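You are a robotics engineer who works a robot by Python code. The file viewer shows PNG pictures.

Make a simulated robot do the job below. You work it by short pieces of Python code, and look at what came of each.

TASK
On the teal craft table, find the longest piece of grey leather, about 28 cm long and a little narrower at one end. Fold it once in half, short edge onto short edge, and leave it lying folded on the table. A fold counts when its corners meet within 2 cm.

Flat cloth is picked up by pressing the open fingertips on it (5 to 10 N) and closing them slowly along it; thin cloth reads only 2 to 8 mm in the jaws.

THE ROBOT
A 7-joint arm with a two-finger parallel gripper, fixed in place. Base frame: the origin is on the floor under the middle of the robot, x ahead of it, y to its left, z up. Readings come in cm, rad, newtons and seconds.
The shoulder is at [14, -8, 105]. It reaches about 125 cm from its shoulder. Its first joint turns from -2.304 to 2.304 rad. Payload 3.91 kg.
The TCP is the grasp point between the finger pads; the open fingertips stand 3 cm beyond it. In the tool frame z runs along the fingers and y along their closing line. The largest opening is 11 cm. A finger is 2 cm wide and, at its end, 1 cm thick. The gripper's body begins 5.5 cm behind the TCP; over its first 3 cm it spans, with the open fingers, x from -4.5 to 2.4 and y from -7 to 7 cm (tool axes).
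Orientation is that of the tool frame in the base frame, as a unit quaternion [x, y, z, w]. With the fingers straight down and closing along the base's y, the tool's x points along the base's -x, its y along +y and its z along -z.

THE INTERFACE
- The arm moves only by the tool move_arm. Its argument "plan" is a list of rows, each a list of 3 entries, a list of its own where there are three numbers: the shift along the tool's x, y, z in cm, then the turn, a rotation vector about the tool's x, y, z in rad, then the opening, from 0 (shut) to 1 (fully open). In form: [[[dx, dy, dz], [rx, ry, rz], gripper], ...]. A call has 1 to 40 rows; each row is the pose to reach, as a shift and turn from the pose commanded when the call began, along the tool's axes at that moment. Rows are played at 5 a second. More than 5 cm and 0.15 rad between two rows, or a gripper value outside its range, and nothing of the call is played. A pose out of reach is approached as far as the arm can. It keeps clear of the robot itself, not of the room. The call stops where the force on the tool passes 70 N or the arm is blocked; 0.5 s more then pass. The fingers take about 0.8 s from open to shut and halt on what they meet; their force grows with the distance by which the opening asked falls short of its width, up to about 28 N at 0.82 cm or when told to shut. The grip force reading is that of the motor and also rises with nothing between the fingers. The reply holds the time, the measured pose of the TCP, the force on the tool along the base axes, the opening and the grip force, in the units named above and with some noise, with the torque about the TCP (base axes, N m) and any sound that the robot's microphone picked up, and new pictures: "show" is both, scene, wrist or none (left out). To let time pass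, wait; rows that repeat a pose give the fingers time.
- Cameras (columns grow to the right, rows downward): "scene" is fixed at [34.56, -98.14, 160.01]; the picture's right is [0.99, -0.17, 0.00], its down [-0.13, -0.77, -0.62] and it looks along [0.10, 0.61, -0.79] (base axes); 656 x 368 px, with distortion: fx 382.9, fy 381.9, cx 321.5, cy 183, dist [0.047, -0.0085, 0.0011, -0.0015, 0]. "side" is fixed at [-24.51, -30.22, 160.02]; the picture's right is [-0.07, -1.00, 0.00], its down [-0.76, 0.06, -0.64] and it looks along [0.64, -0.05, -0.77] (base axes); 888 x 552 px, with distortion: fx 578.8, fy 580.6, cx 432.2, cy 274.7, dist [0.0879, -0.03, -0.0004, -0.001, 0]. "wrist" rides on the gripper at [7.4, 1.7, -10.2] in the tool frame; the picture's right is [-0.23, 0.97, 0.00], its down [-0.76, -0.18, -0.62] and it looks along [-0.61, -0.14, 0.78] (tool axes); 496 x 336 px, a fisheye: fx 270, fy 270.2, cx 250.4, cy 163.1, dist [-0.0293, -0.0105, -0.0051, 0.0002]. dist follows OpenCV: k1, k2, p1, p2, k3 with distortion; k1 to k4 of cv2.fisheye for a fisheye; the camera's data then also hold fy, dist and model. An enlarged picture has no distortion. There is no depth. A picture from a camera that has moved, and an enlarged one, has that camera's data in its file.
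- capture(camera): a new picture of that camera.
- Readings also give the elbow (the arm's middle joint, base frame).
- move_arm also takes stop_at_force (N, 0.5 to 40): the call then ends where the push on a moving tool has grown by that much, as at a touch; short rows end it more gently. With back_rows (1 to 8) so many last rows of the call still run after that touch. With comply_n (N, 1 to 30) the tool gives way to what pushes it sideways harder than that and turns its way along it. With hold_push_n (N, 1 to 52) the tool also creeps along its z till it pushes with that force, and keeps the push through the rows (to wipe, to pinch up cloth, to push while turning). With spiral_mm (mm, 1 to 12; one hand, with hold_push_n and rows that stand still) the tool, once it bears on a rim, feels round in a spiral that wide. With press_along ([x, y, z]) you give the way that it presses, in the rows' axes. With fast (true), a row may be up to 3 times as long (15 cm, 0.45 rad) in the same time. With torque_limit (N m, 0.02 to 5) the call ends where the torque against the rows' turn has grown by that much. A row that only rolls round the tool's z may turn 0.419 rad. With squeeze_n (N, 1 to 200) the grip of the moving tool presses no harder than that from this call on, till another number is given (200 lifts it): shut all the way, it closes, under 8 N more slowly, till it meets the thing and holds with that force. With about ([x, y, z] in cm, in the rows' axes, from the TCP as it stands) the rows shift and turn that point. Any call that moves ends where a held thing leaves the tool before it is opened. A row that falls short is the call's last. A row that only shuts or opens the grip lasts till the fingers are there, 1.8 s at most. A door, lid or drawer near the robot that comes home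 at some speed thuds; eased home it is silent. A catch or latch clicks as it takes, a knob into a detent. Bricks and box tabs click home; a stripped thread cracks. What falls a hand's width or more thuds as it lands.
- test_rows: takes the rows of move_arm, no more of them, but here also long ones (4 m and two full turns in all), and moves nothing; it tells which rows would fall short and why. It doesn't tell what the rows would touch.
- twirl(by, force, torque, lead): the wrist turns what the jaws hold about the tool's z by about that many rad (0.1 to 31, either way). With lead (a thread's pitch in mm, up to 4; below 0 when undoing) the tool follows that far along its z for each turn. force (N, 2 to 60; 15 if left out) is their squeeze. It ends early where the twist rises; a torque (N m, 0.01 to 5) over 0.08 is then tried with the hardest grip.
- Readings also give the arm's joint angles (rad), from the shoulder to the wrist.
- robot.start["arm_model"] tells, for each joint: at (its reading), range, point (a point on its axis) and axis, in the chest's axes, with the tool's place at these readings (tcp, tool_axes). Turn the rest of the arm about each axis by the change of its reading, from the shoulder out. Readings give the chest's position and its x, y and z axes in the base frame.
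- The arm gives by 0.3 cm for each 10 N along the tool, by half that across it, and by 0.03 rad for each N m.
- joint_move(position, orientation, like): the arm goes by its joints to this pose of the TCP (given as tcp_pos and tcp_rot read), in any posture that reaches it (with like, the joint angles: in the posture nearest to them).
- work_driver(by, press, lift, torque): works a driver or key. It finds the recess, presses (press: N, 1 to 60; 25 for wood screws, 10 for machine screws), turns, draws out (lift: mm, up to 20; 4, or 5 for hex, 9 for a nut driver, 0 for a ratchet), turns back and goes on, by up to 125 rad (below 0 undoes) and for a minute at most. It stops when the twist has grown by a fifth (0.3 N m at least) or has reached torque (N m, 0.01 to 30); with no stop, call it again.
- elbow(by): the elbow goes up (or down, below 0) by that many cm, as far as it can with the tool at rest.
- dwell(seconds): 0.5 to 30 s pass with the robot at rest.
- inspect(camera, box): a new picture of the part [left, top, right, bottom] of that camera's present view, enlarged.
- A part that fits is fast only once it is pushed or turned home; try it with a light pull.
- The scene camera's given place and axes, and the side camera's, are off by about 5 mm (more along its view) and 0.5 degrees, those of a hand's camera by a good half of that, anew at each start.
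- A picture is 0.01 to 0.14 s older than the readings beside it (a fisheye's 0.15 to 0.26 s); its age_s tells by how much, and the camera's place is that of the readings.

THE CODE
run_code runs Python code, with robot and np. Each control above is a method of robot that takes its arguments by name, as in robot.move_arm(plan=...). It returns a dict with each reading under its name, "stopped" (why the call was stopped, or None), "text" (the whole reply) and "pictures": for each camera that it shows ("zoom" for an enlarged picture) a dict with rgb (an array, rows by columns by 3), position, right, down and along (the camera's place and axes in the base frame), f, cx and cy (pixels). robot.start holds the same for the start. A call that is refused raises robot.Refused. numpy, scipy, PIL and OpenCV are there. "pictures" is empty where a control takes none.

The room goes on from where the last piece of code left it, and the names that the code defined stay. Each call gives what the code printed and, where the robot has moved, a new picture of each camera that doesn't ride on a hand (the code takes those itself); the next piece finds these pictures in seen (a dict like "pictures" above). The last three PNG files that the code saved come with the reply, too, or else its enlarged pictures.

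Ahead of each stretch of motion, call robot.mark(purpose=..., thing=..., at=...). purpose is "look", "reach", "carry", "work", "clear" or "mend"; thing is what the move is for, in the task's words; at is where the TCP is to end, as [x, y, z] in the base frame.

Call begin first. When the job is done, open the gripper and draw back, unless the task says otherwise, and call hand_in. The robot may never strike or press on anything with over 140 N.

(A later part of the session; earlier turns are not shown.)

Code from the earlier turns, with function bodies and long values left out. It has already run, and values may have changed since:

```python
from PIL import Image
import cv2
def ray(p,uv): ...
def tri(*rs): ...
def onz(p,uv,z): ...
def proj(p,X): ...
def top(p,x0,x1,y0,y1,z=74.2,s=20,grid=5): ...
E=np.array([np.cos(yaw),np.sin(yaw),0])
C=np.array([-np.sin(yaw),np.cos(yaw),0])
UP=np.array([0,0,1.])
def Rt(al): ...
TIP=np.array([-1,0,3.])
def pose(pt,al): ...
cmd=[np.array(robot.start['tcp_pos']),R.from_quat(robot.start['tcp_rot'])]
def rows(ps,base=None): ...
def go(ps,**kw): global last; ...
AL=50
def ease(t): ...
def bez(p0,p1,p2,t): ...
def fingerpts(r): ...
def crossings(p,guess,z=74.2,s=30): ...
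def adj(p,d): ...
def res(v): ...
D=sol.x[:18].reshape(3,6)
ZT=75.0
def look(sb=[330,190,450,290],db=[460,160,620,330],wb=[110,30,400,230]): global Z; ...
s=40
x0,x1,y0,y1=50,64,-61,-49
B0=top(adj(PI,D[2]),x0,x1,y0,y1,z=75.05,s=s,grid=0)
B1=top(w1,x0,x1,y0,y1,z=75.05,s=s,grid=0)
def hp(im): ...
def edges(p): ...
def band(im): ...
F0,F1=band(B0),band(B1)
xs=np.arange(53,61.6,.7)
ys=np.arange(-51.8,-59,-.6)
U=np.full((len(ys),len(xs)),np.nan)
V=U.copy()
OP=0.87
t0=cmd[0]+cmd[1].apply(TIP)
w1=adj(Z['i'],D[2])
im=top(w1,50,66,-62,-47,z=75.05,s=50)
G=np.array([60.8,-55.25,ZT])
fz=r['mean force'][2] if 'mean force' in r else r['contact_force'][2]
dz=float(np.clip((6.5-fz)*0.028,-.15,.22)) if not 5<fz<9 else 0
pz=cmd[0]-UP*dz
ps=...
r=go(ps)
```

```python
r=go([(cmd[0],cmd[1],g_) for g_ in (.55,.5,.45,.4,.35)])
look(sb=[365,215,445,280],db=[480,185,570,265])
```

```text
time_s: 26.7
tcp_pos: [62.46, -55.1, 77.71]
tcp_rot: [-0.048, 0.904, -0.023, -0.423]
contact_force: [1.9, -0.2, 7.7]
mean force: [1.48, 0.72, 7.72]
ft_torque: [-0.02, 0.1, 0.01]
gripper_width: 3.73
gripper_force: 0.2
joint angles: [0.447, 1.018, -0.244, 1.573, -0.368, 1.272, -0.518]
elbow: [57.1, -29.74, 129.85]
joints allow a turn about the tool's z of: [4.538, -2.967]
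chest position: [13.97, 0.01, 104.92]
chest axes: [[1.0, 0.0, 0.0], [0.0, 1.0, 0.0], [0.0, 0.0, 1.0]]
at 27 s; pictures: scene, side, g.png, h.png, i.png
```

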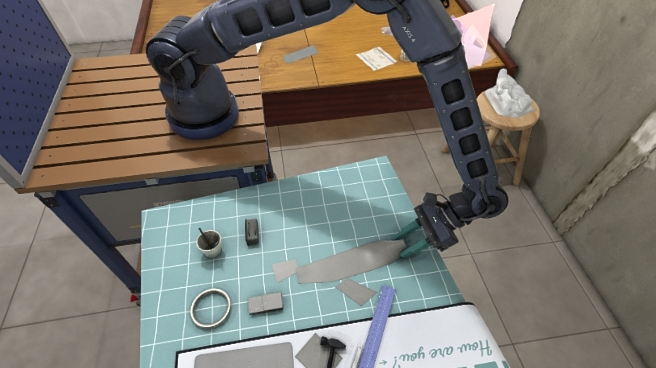

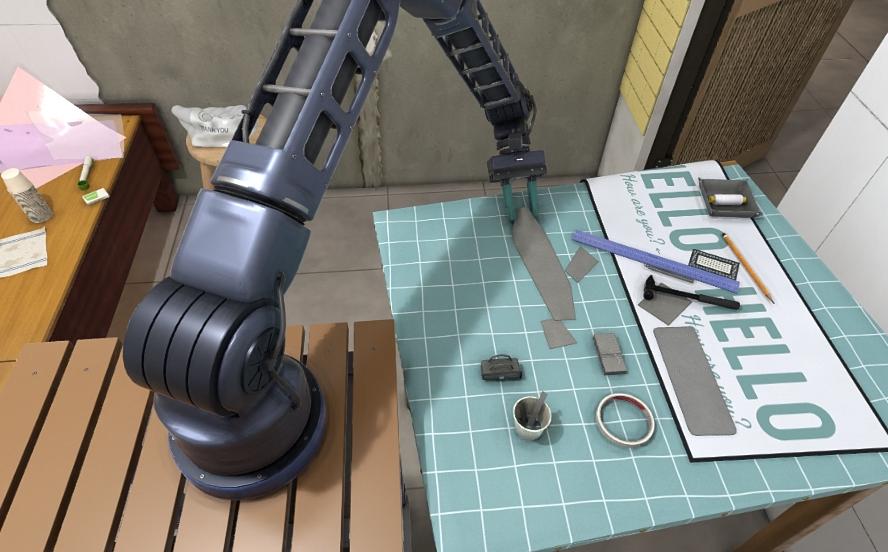

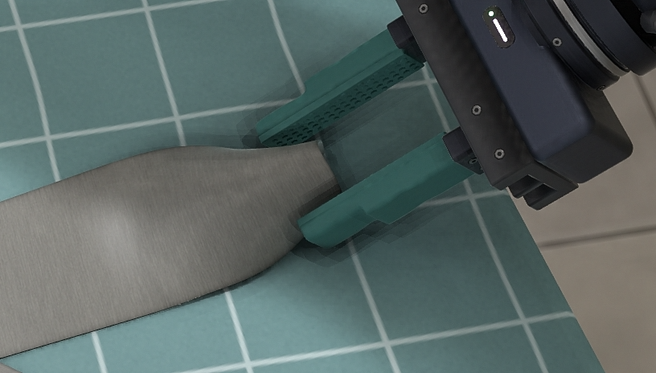

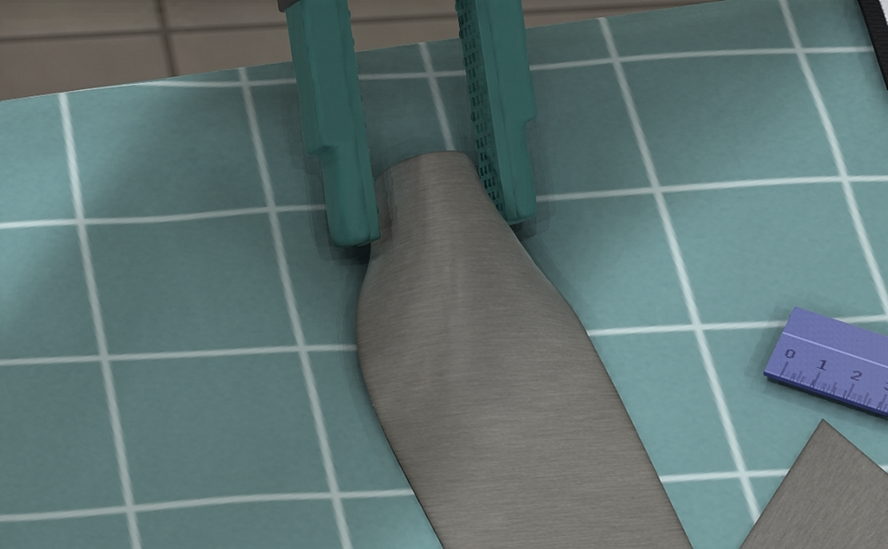

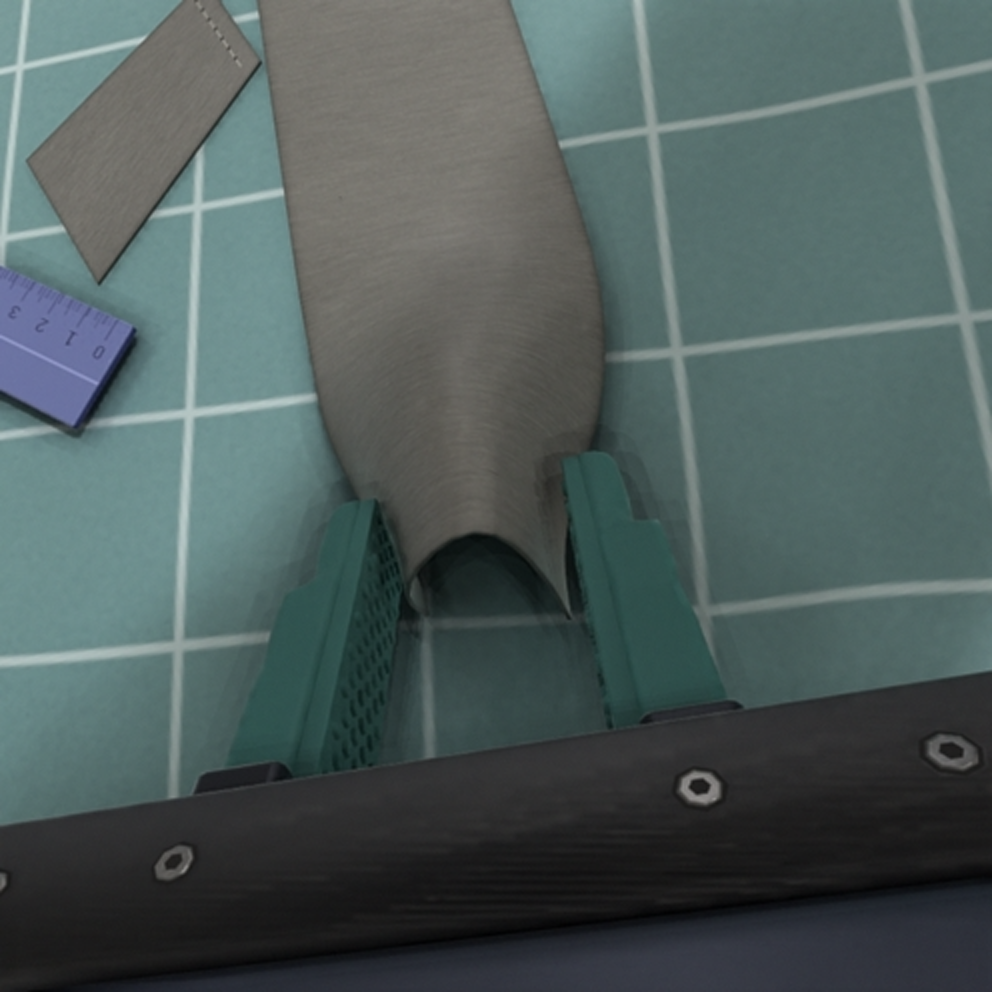

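```python
r=go([(cmd[0],cmd[1],g_) for g_ in (.28,.21,.14,.07,0,0)])
look(sb=[365,215,445,280],db=[480,185,570,265])
```

```text
time_s: 33.1
tcp_pos: [62.47, -55.11, 77.71]
tcp_rot: [-0.048, 0.904, -0.023, -0.423]
contact_force: [1.4, 0.6, 8.6]
mean force: [1.7, 0.98, 8.06]
ft_torque: [0.02, 0.08, -0.02]
gripper_width: 0.7
gripper_force: 3.0
joint angles: [0.449, 1.018, -0.244, 1.573, -0.368, 1.272, -0.518]
elbow: [57.1, -29.74, 129.85]
joints allow a turn about the tool's z of: [4.538, -2.967]
chest position: [13.97, 0.01, 104.92]
chest axes: [[1.0, 0.0, 0.0], [0.0, 1.0, -0.0001], [0.0, 0.0001, 1.0]]
at 33 s; pictures: scene, side, g.png, h.png, i.png
```

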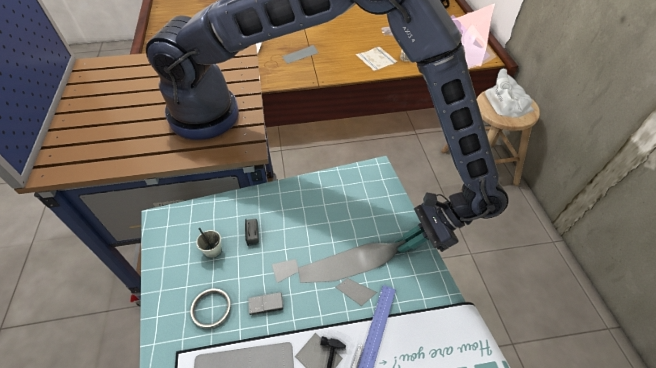

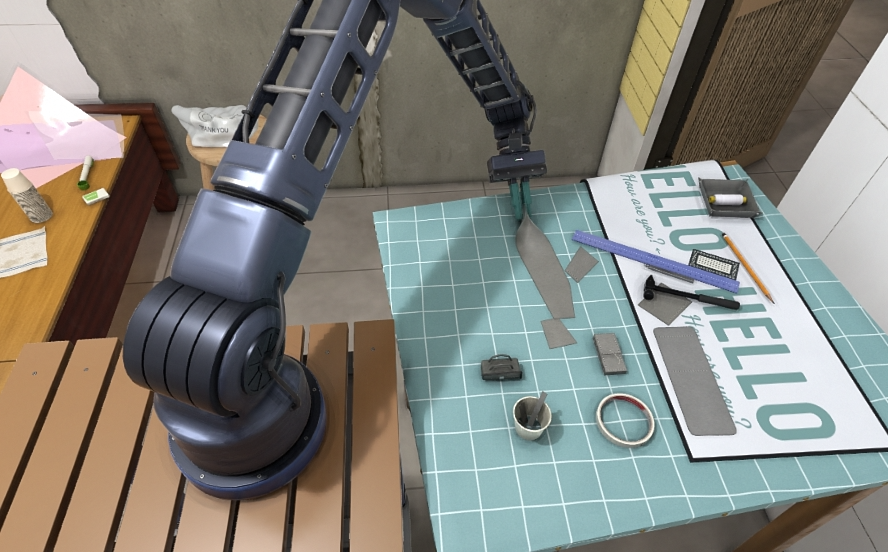

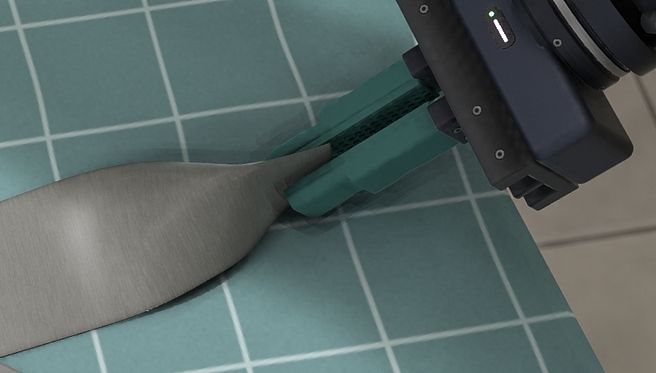

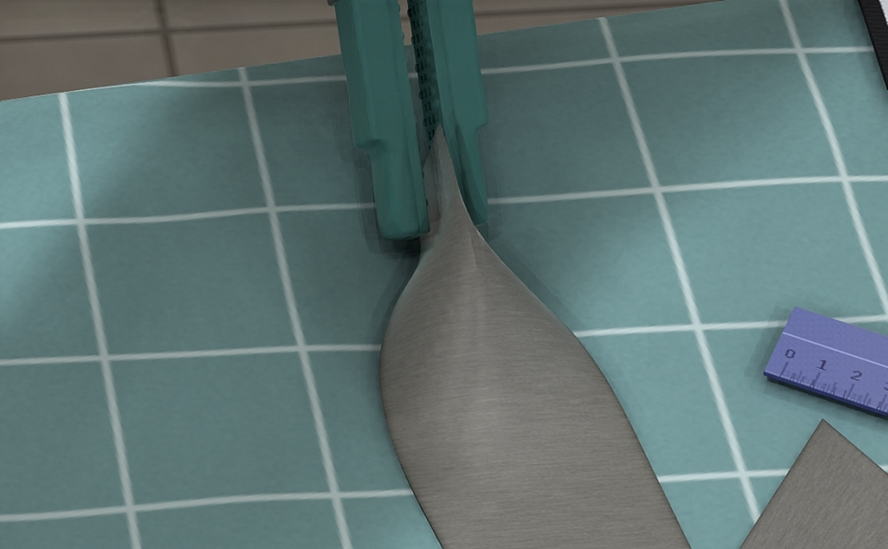

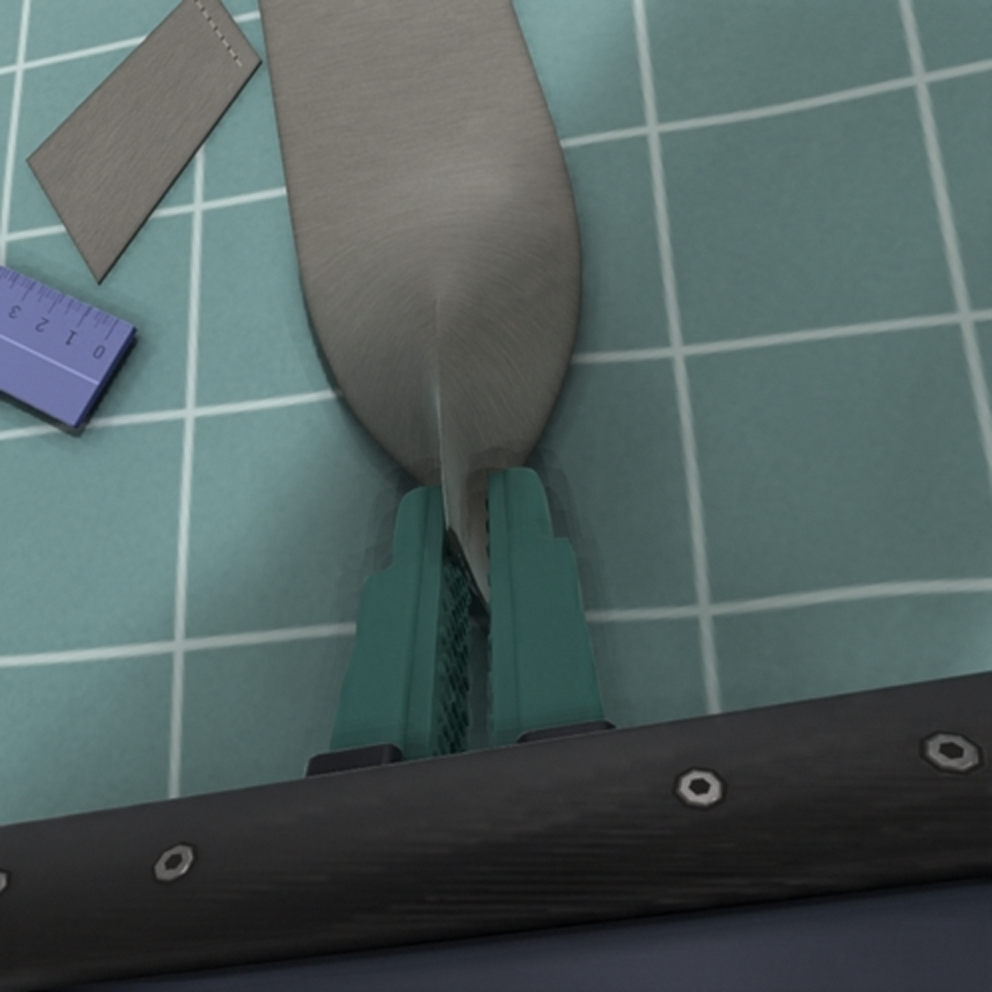

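```python
X,e=tri(ray(Z['g'],(331,143)),ray(Z['h'],(440,127))); print('apex',X.round(2),np.round(e,2))
sd2=adj(robot.inspect(camera='side',box=[460,195,650,365])['pictures']['zoom'],D[1])
sc2=adj(robot.inspect(camera='scene',box=[255,205,435,325])['pictures']['zoom'],D[0])
Image.fromarray(np.vstack([top(sd2,28,68,-66,-47,z=75.05,s=24),top(sc2,28,68,-66,-47,z=75.05,s=24)])).save('t.png')
print(robot.capture(camera='wrist')['text'])
```

```text
apex [ 61.52 -55.38  78.83] [0.07 0.07]
taken
at 33 s; pictures: t.png
```

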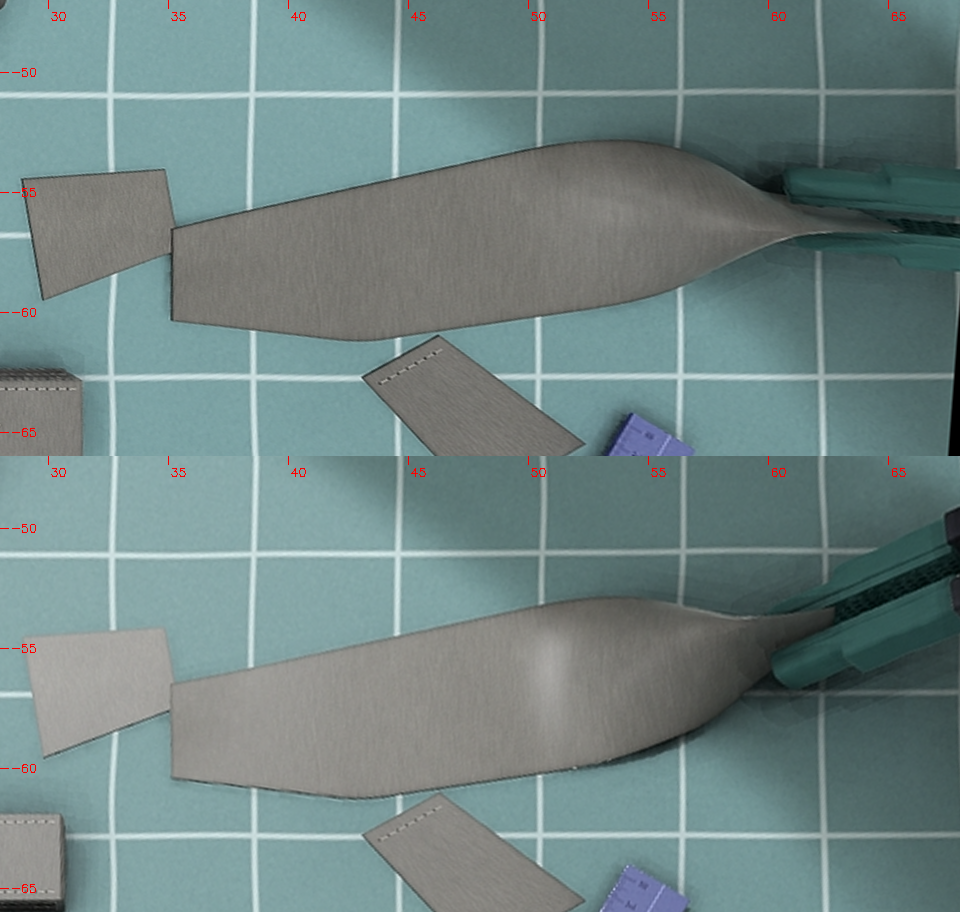

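```python
T0=cmd[0]+cmd[1].apply(TIP); print(T0)
RAD=11.6
M=T0-RAD*E; M[2]=75.0
def arc(ph):
    a_=np.radians(ph); rad=RAD-0.3*np.sin(a_)
    P=M+rad*(np.cos(a_)*E+np.sin(a_)*UP)-0.55*(1-np.cos(a_))/2*C
    th=np.interp(ph,[0,8,90,130,155],[0,4,70,95,106])
    return pose(P,AL-th)
N=22
ps=[(*arc(130*(0.35*k/N+0.65*ease(k/N))),0) for k in range(1,N+1)]
print(robot.test_rows(plan=rows(ps+[(*arc(155),0)]))['text'])
robot.mark(purpose='work',thing='fold the longest grey leather in half',at=arc(155)[0].tolist())
r=go(ps)
look(sb=[265,190,425,310],db=[460,195,650,365],wb=[60,0,440,260])
```

```text
[ 60.8     -55.25     74.71976]
every row is in reach
time_s: 38.1
tcp_pos: [39.22, -58.12, 85.22]
tcp_rot: [-0.053, 0.922, 0.019, 0.382]
contact_force: [0.6, 0.2, -0.7]
ft_torque: [0.01, -0.03, -0.02]
gripper_width: 0.25
gripper_force: 26.7
joint angles: [2.084, 0.845, 0.855, 2.25, 0.682, 0.297, -2.215]
elbow: [-3.96, -46.86, 138.72]
joints allow a turn about the tool's z of: [5.76, -1.745]
chest position: [13.97, 0.0, 104.92]
chest axes: [[1.0, 0.0, 0.0], [0.0, 1.0, 0.0001], [0.0, -0.0001, 1.0]]
at 38 s; pictures: scene, side, g.png, h.png, i.png
```

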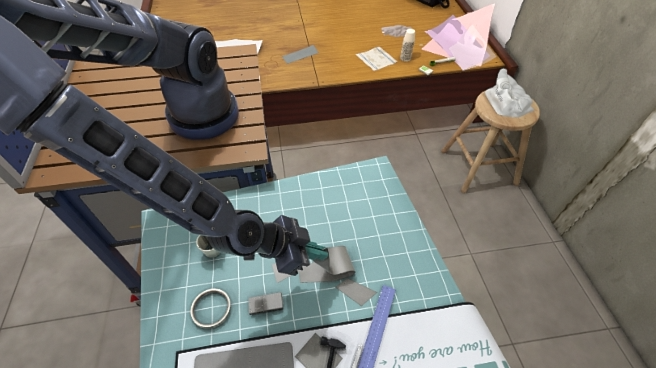

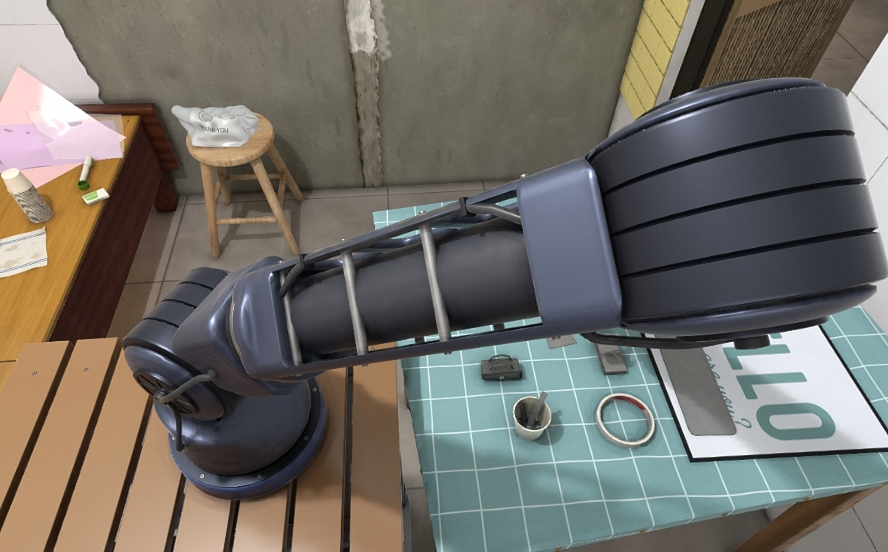

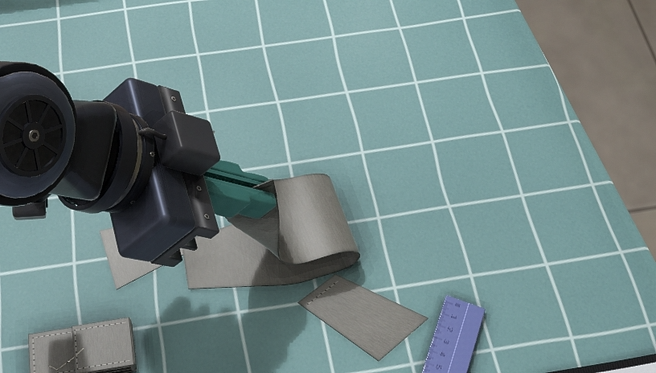

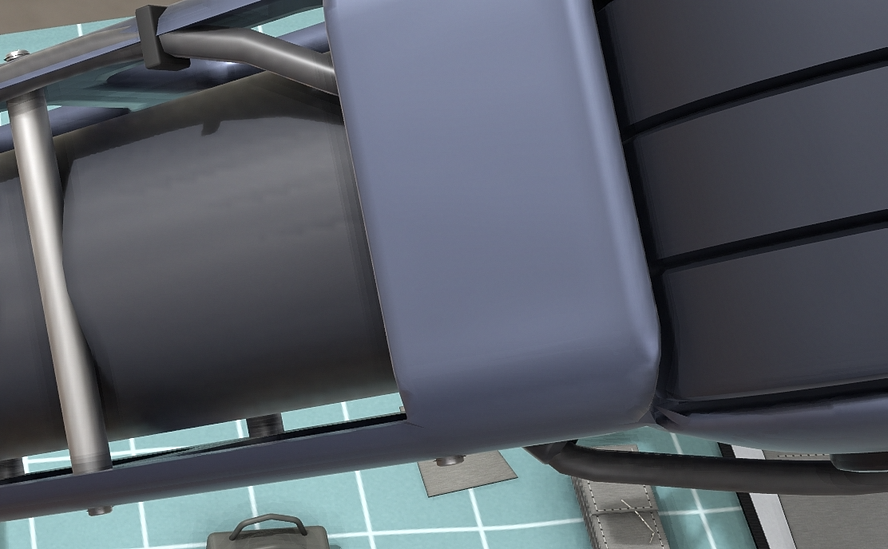

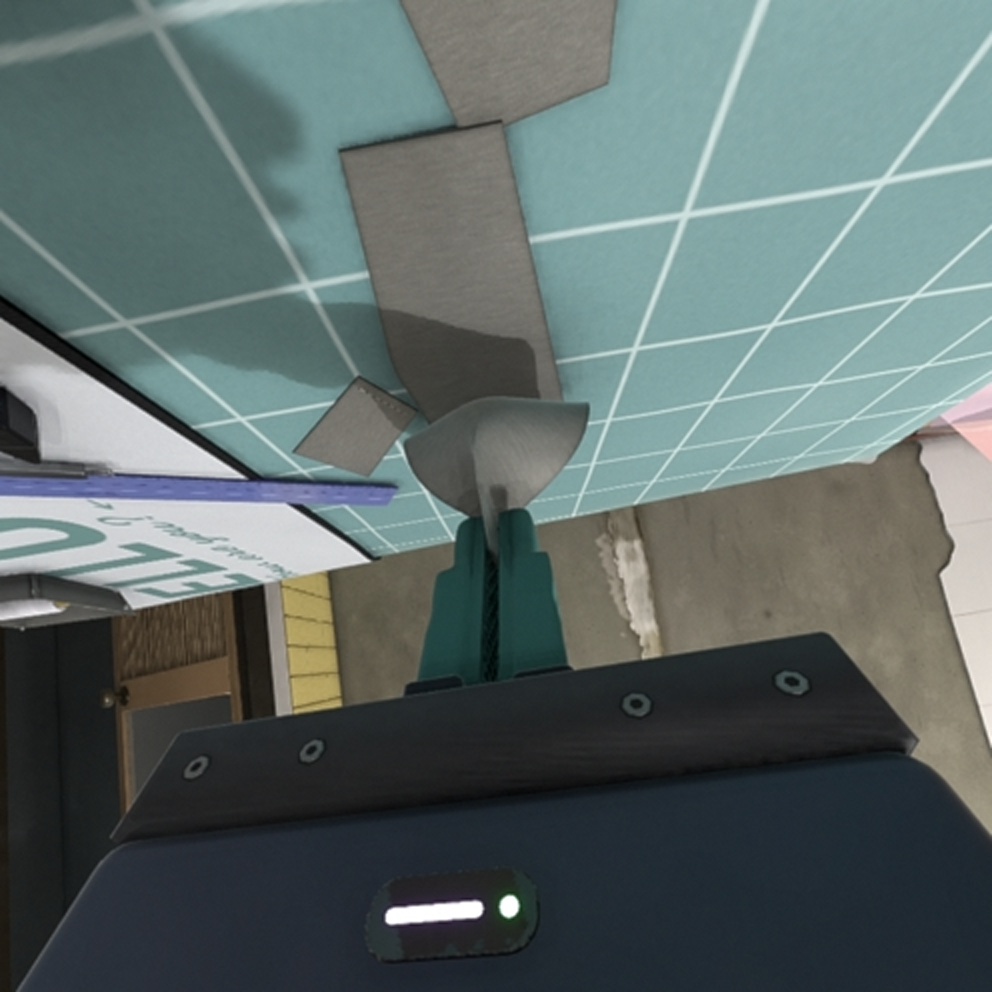

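```python
sc3=adj(robot.inspect(camera='scene',box=[285,232,380,292])['pictures']['zoom'],D[0])
Image.fromarray(cv2.resize(sc3['rgb'],None,fx=1.6,fy=1.6,interpolation=cv2.INTER_CUBIC)).save('g.png')
w3=adj(robot.inspect(camera='wrist',box=[180,110,330,250])['pictures']['zoom'],D[2])
Image.fromarray(cv2.resize(w3['rgb'],None,fx=2,fy=2,interpolation=cv2.INTER_CUBIC)).save('i.png')
wf=adj(Z['i'],D[2])
print(onz(wf,(340/2,151/2),75.1),onz(wf,(501/2,121/2),75.1), 'tip',cmd[0]+cmd[1].apply(TIP))
print(sc3['rgb'].shape,w3['rgb'].shape)
```

```text
[ 36.07937362 -60.30128759  75.1       ] [ 36.11080513 -56.36224909  75.1       ] tip [ 42.06407363 -57.83937857  83.71006831]
(373, 656, 3) (496, 496, 3)
at 38 s; pictures: g.png, i.png
```

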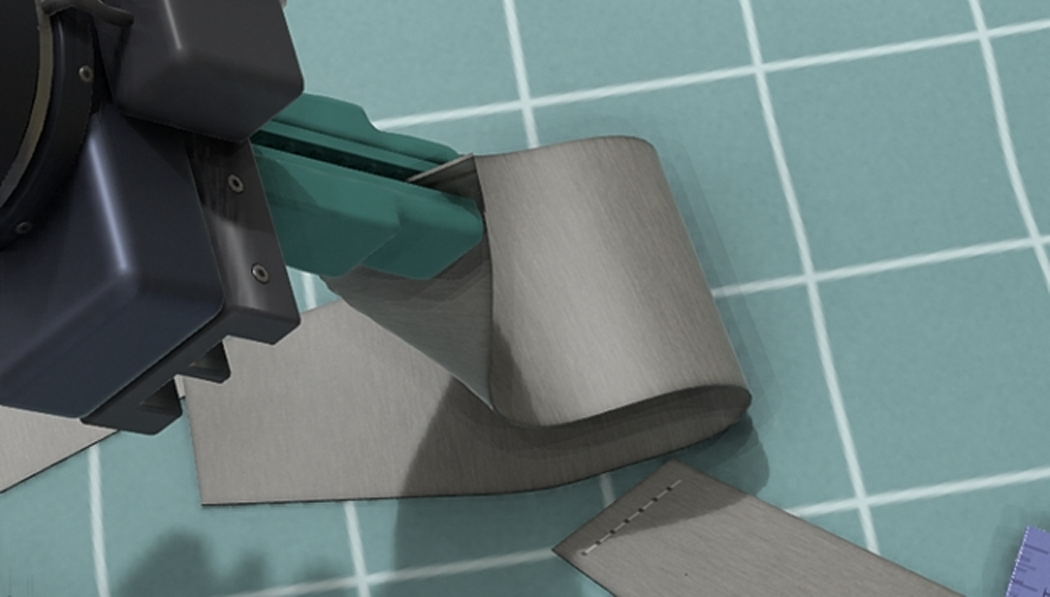

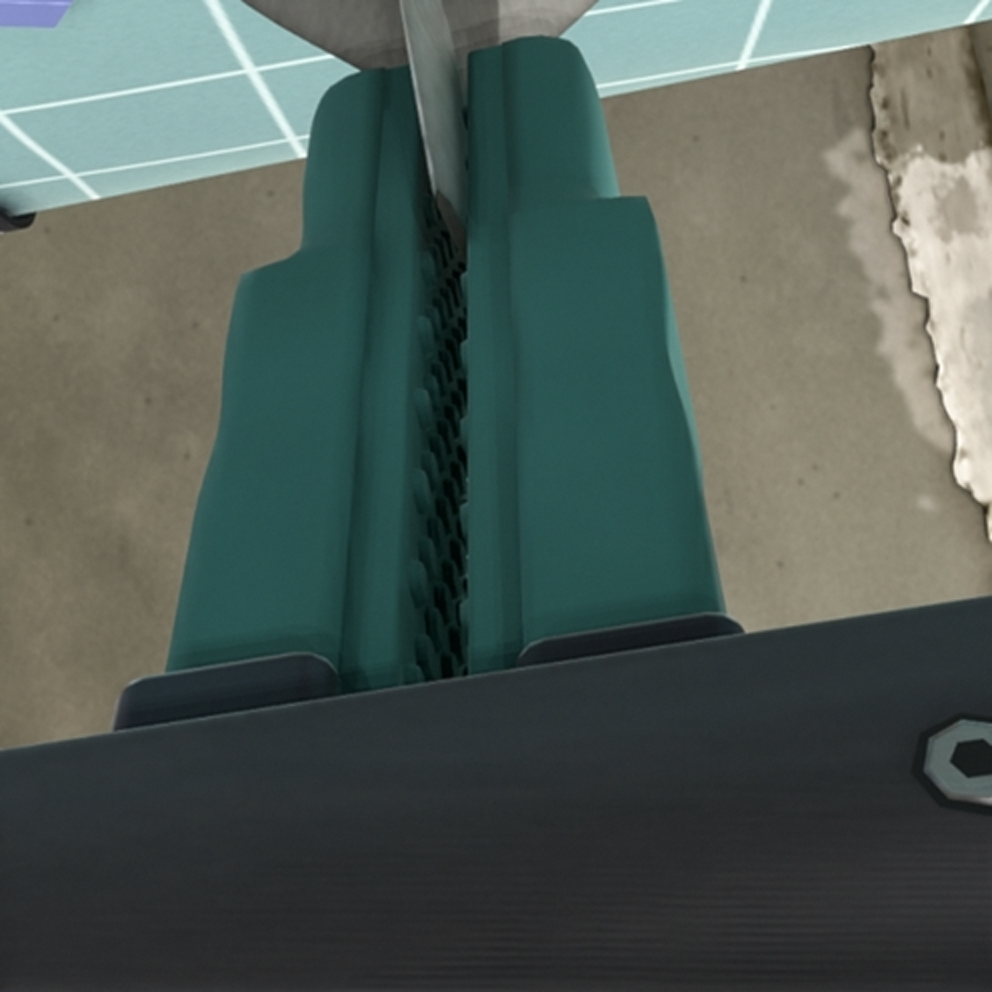

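```python
def ony(p,uv,y):
    o,d=ray(p,uv); return o+d*(y-o[1])/d[1]
def onplane(p,uv,P0,n):
    o,d=ray(p,uv); return o+d*((P0-o)@n)/(d@n)
f_=1/1.6
print('nB',onz(sc3,(203*f_,504*f_),75.1)); 
for u in [(500,491),(560,484),(620,467),(680,447),(720,433)]: print('low',u,onz(sc3,np.array(u)*f_,75.1).round(2))
for u,y in [((740,418),-60.1),((751,399),-60.1),((740,387),-60.15),((700,386),-60.3),((650,400),-60.6),((600,417),-61),((550,426),-61.2),((510,420),-61.2),((493,403),-61),((492,300),-59.5),((475,155),-58)]:
    print(u,ony(sc3,np.array(u)*f_,y).round(2))
for u,y in [((657,155),-53.2),((630,136),-53.3),((560,142),-53.7),((480,155),-54)]: print('A',u,ony(sc3,np.array(u)*f_,y).round(2))
print('B belly',tri(ray(sc3,np.array((497,410))*f_),ray(wf,(406/2,442/2))))
print('ridge',tri(ray(sc3,np.array((345,302))*f_),ray(wf,(477/2,430/2))))
```

```text
nB [ 35.21001906 -60.419803    75.1       ]
low (500, 491) [ 42.15 -61.22  75.1 ]
low (560, 484) [ 43.57 -61.28  75.1 ]
low (620, 467) [ 45.05 -61.08  75.1 ]
low (680, 447) [ 46.55 -60.82  75.1 ]
low (720, 433) [ 47.56 -60.62  75.1 ]
(740, 418) [ 48.19 -60.1   74.6 ]
(751, 399) [ 48.39 -60.1   75.57]
(740, 387) [ 48.06 -60.15  76.43]
(700, 386) [ 47.02 -60.3   77.15]
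(650, 400) [ 45.76 -60.6   77.46]
(600, 417) [ 44.49 -61.    77.84]
(550, 426) [ 43.27 -61.2   78.21]
(510, 420) [ 42.32 -61.2   78.85]
(493, 403) [ 41.96 -61.    79.44]
(492, 300) [ 42.17 -59.5   81.52]
(475, 155) [ 42.   -58.    85.56]
A (657, 155) [ 47.53 -53.2   75.3 ]
A (630, 136) [ 46.76 -53.3   76.66]
A (560, 142) [ 44.91 -53.7   77.61]
A (480, 155) [ 42.88 -54.    78.1 ]
B belly (array([ 42.09977869, -60.97577285,  79.4097893 ]), [np.float64(0.1891612694738269), np.float64(0.1891612694738381)])
ridge (array([ 39.0158646 , -58.41243647,  80.98638813]), [np.float64(0.3132570727425278), np.float64(0.31325707274254533)])
at 38 s; pictures: none, as the robot has not moved
```

```python
T1=cmd[0]+cmd[1].apply(TIP); T2=np.array([41.0,-57.4,78.9])
N=10; ps=[]
for k in range(1,N+1):
    t=ease(k/N); ps.append((*pose(bez(T1,np.array([41.0,-57.45,81.8]),T2,t),-45-10*t),0))
tr=robot.test_rows(plan=rows(ps))['text']; print(tr)
if tr.startswith('every'):
    robot.mark(purpose='work',thing='fold the longest grey leather in half',at=ps[-1][0].tolist())
    r=go(ps,stop_at_force=8)
    sc3=adj(robot.inspect(camera='scene',box=[285,232,380,292])['pictures']['zoom'],D[0])
    Image.fromarray(cv2.resize(sc3['rgb'],None,fx=1.6,fy=1.6,interpolation=cv2.INTER_CUBIC)).save('g.png')
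    wf=robot.inspect(camera='wrist',box=[100,0,400,220])['pictures']['zoom']
    Image.fromarray(cv2.resize(wf['rgb'],None,fx=2,fy=2,interpolation=cv2.INTER_CUBIC)).save('i.png')
```

```text
every row is in reach
time_s: 41.1
tcp_pos: [37.86, -57.78, 79.75]
tcp_rot: [-0.048, 0.886, 0.024, 0.461]
contact_force: [-0.2, 0.2, 0.4]
ft_torque: [0.0, 0.01, 0.01]
gripper_width: 0.25
gripper_force: 26.7
joint angles: [2.22, 1.108, 0.915, 2.234, 0.641, 0.264, -2.361]
elbow: [-12.79, -49.39, 126.93]
joints allow a turn about the tool's z of: [5.934, -0.873]
chest position: [13.97, 0.0, 104.92]
chest axes: [[1.0, 0.0, 0.0], [0.0, 1.0, 0.0001], [0.0, -0.0001, 1.0]]
at 41 s; pictures: scene, side, g.png, i.png
```

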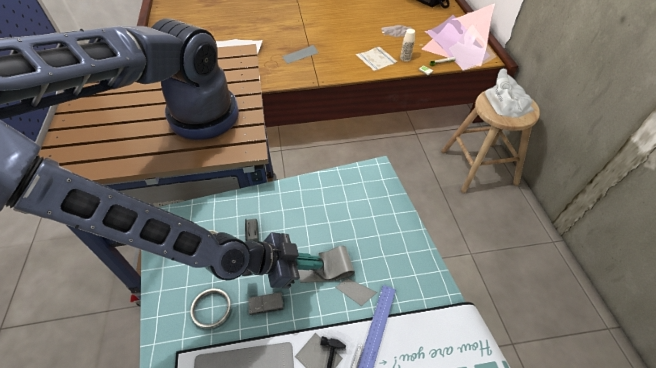

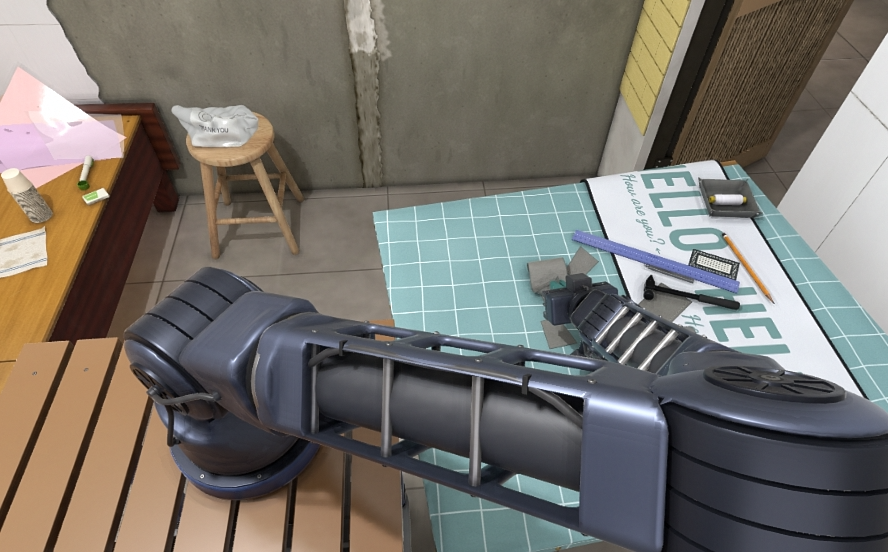

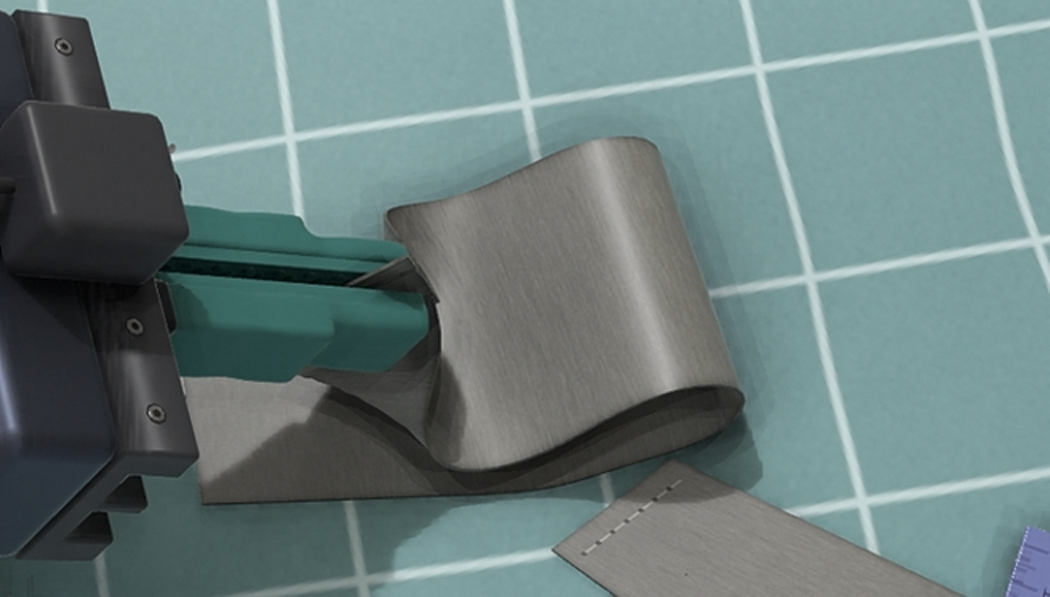

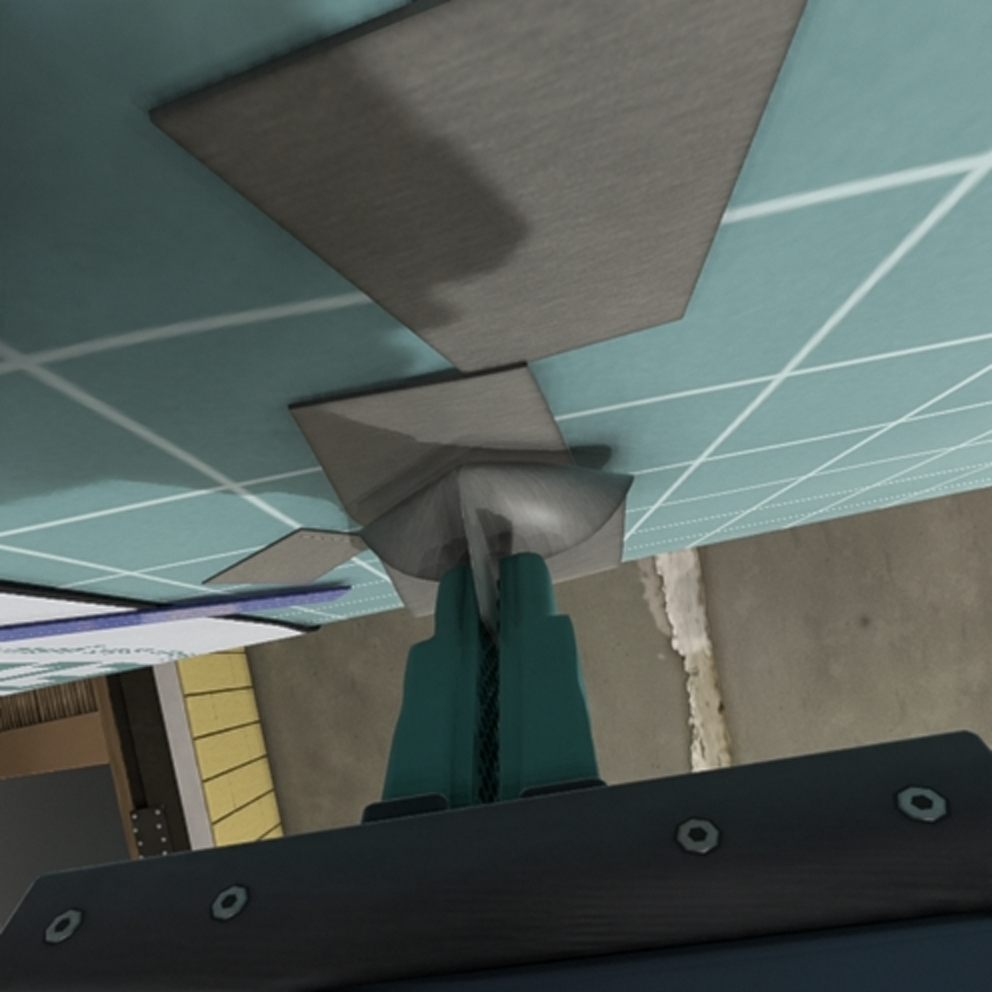

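```python
sd3=adj(robot.inspect(camera='side',box=[505,240,605,320])['pictures']['zoom'],D[1])
Image.fromarray(sd3['rgb']).save('h.png')
Image.fromarray(np.vstack([top(sd3,32,54,-65,-50,z=76.1,s=40,grid=1),top(sc3,32,54,-65,-50,z=76.1,s=40,grid=1)])).save('t.png')
```

```text
at 41 s; pictures: h.png, t.png
```

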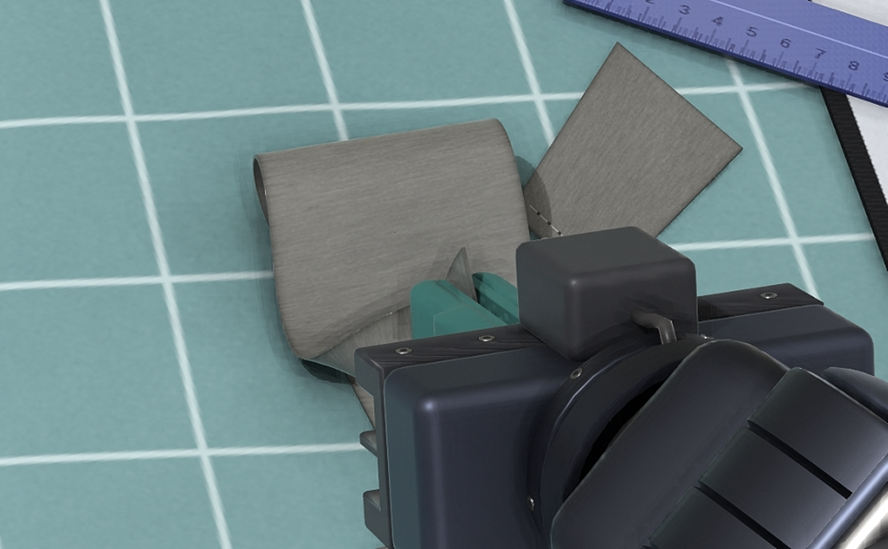

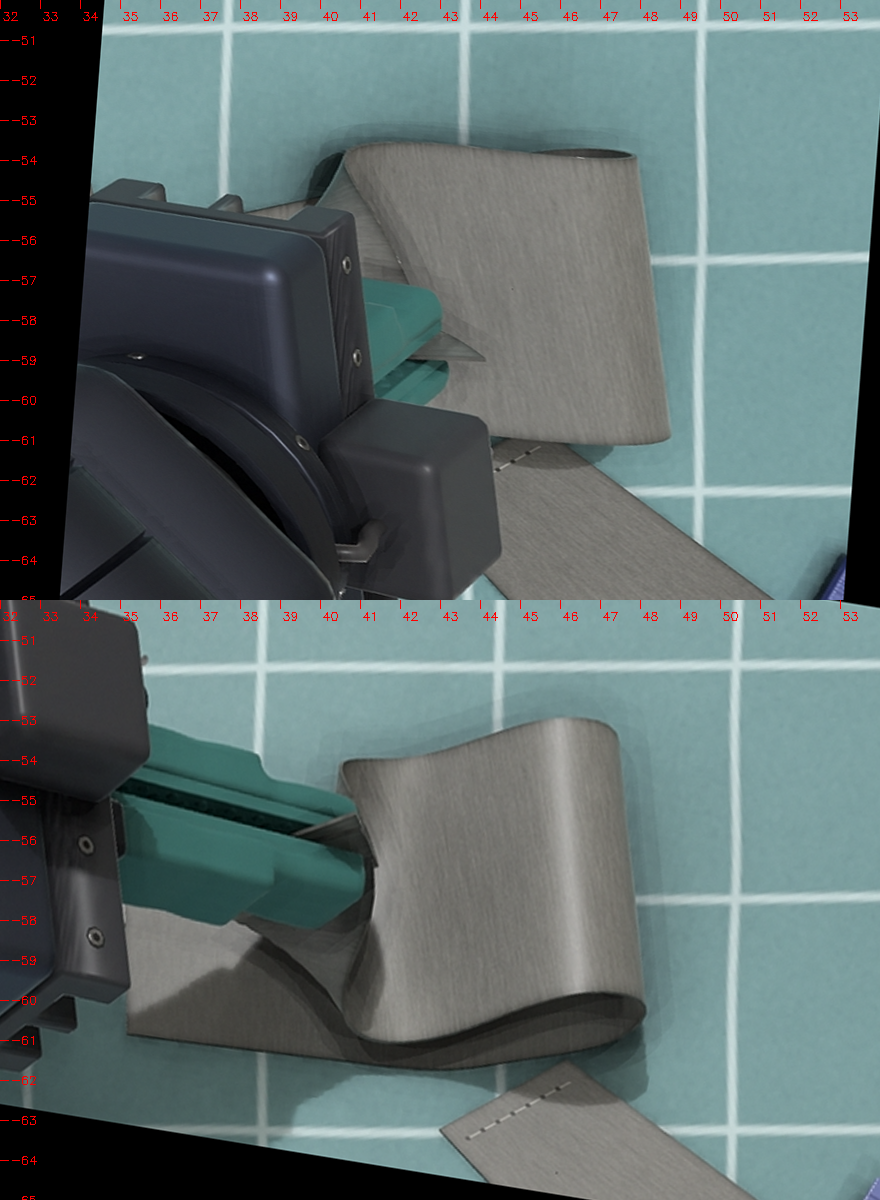

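```python
robot.mark(purpose='clear',thing='wide end of the longest grey leather',at=cmd[0].tolist())
r=go([(cmd[0],cmd[1],g_) for g_ in (.15,.35,.6,.8,1.0)])
def look2():
    global sc3,sd3,wf
    sc3=adj(robot.inspect(camera='scene',box=[270,232,375,295])['pictures']['zoom'],D[0])
    Image.fromarray(cv2.resize(sc3['rgb'],None,fx=1.6,fy=1.6,interpolation=cv2.INTER_CUBIC)).save('g.png')
    sd3=adj(robot.inspect(camera='side',box=[490,245,625,350])['pictures']['zoom'],D[1])
    Image.fromarray(sd3['rgb']).save('h.png')
    wf=robot.inspect(camera='wrist',box=[100,0,400,220])['pictures']['zoom']
    Image.fromarray(cv2.resize(wf['rgb'],None,fx=2,fy=2,interpolation=cv2.INTER_CUBIC)).save('i.png')
look2()
```

```text
time_s: 43.4
tcp_pos: [37.87, -57.73, 79.73]
tcp_rot: [-0.048, 0.886, 0.024, 0.461]
contact_force: [0.3, 0.4, 1.4]
mean force: [-0.09, -0.04, 0.02]
ft_torque: [-0.03, 0.03, -0.01]
gripper_width: 10.98
gripper_force: 0.1
joint angles: [2.22, 1.108, 0.916, 2.236, 0.641, 0.262, -2.361]
elbow: [-12.79, -49.39, 126.93]
joints allow a turn about the tool's z of: [5.934, -0.873]
chest position: [13.97, 0.0, 104.92]
chest axes: [[1.0, 0.0, 0.0], [0.0, 1.0, 0.0001], [0.0, -0.0001, 1.0]]
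at 43 s; pictures: scene, side, g.png, h.png, i.png
```

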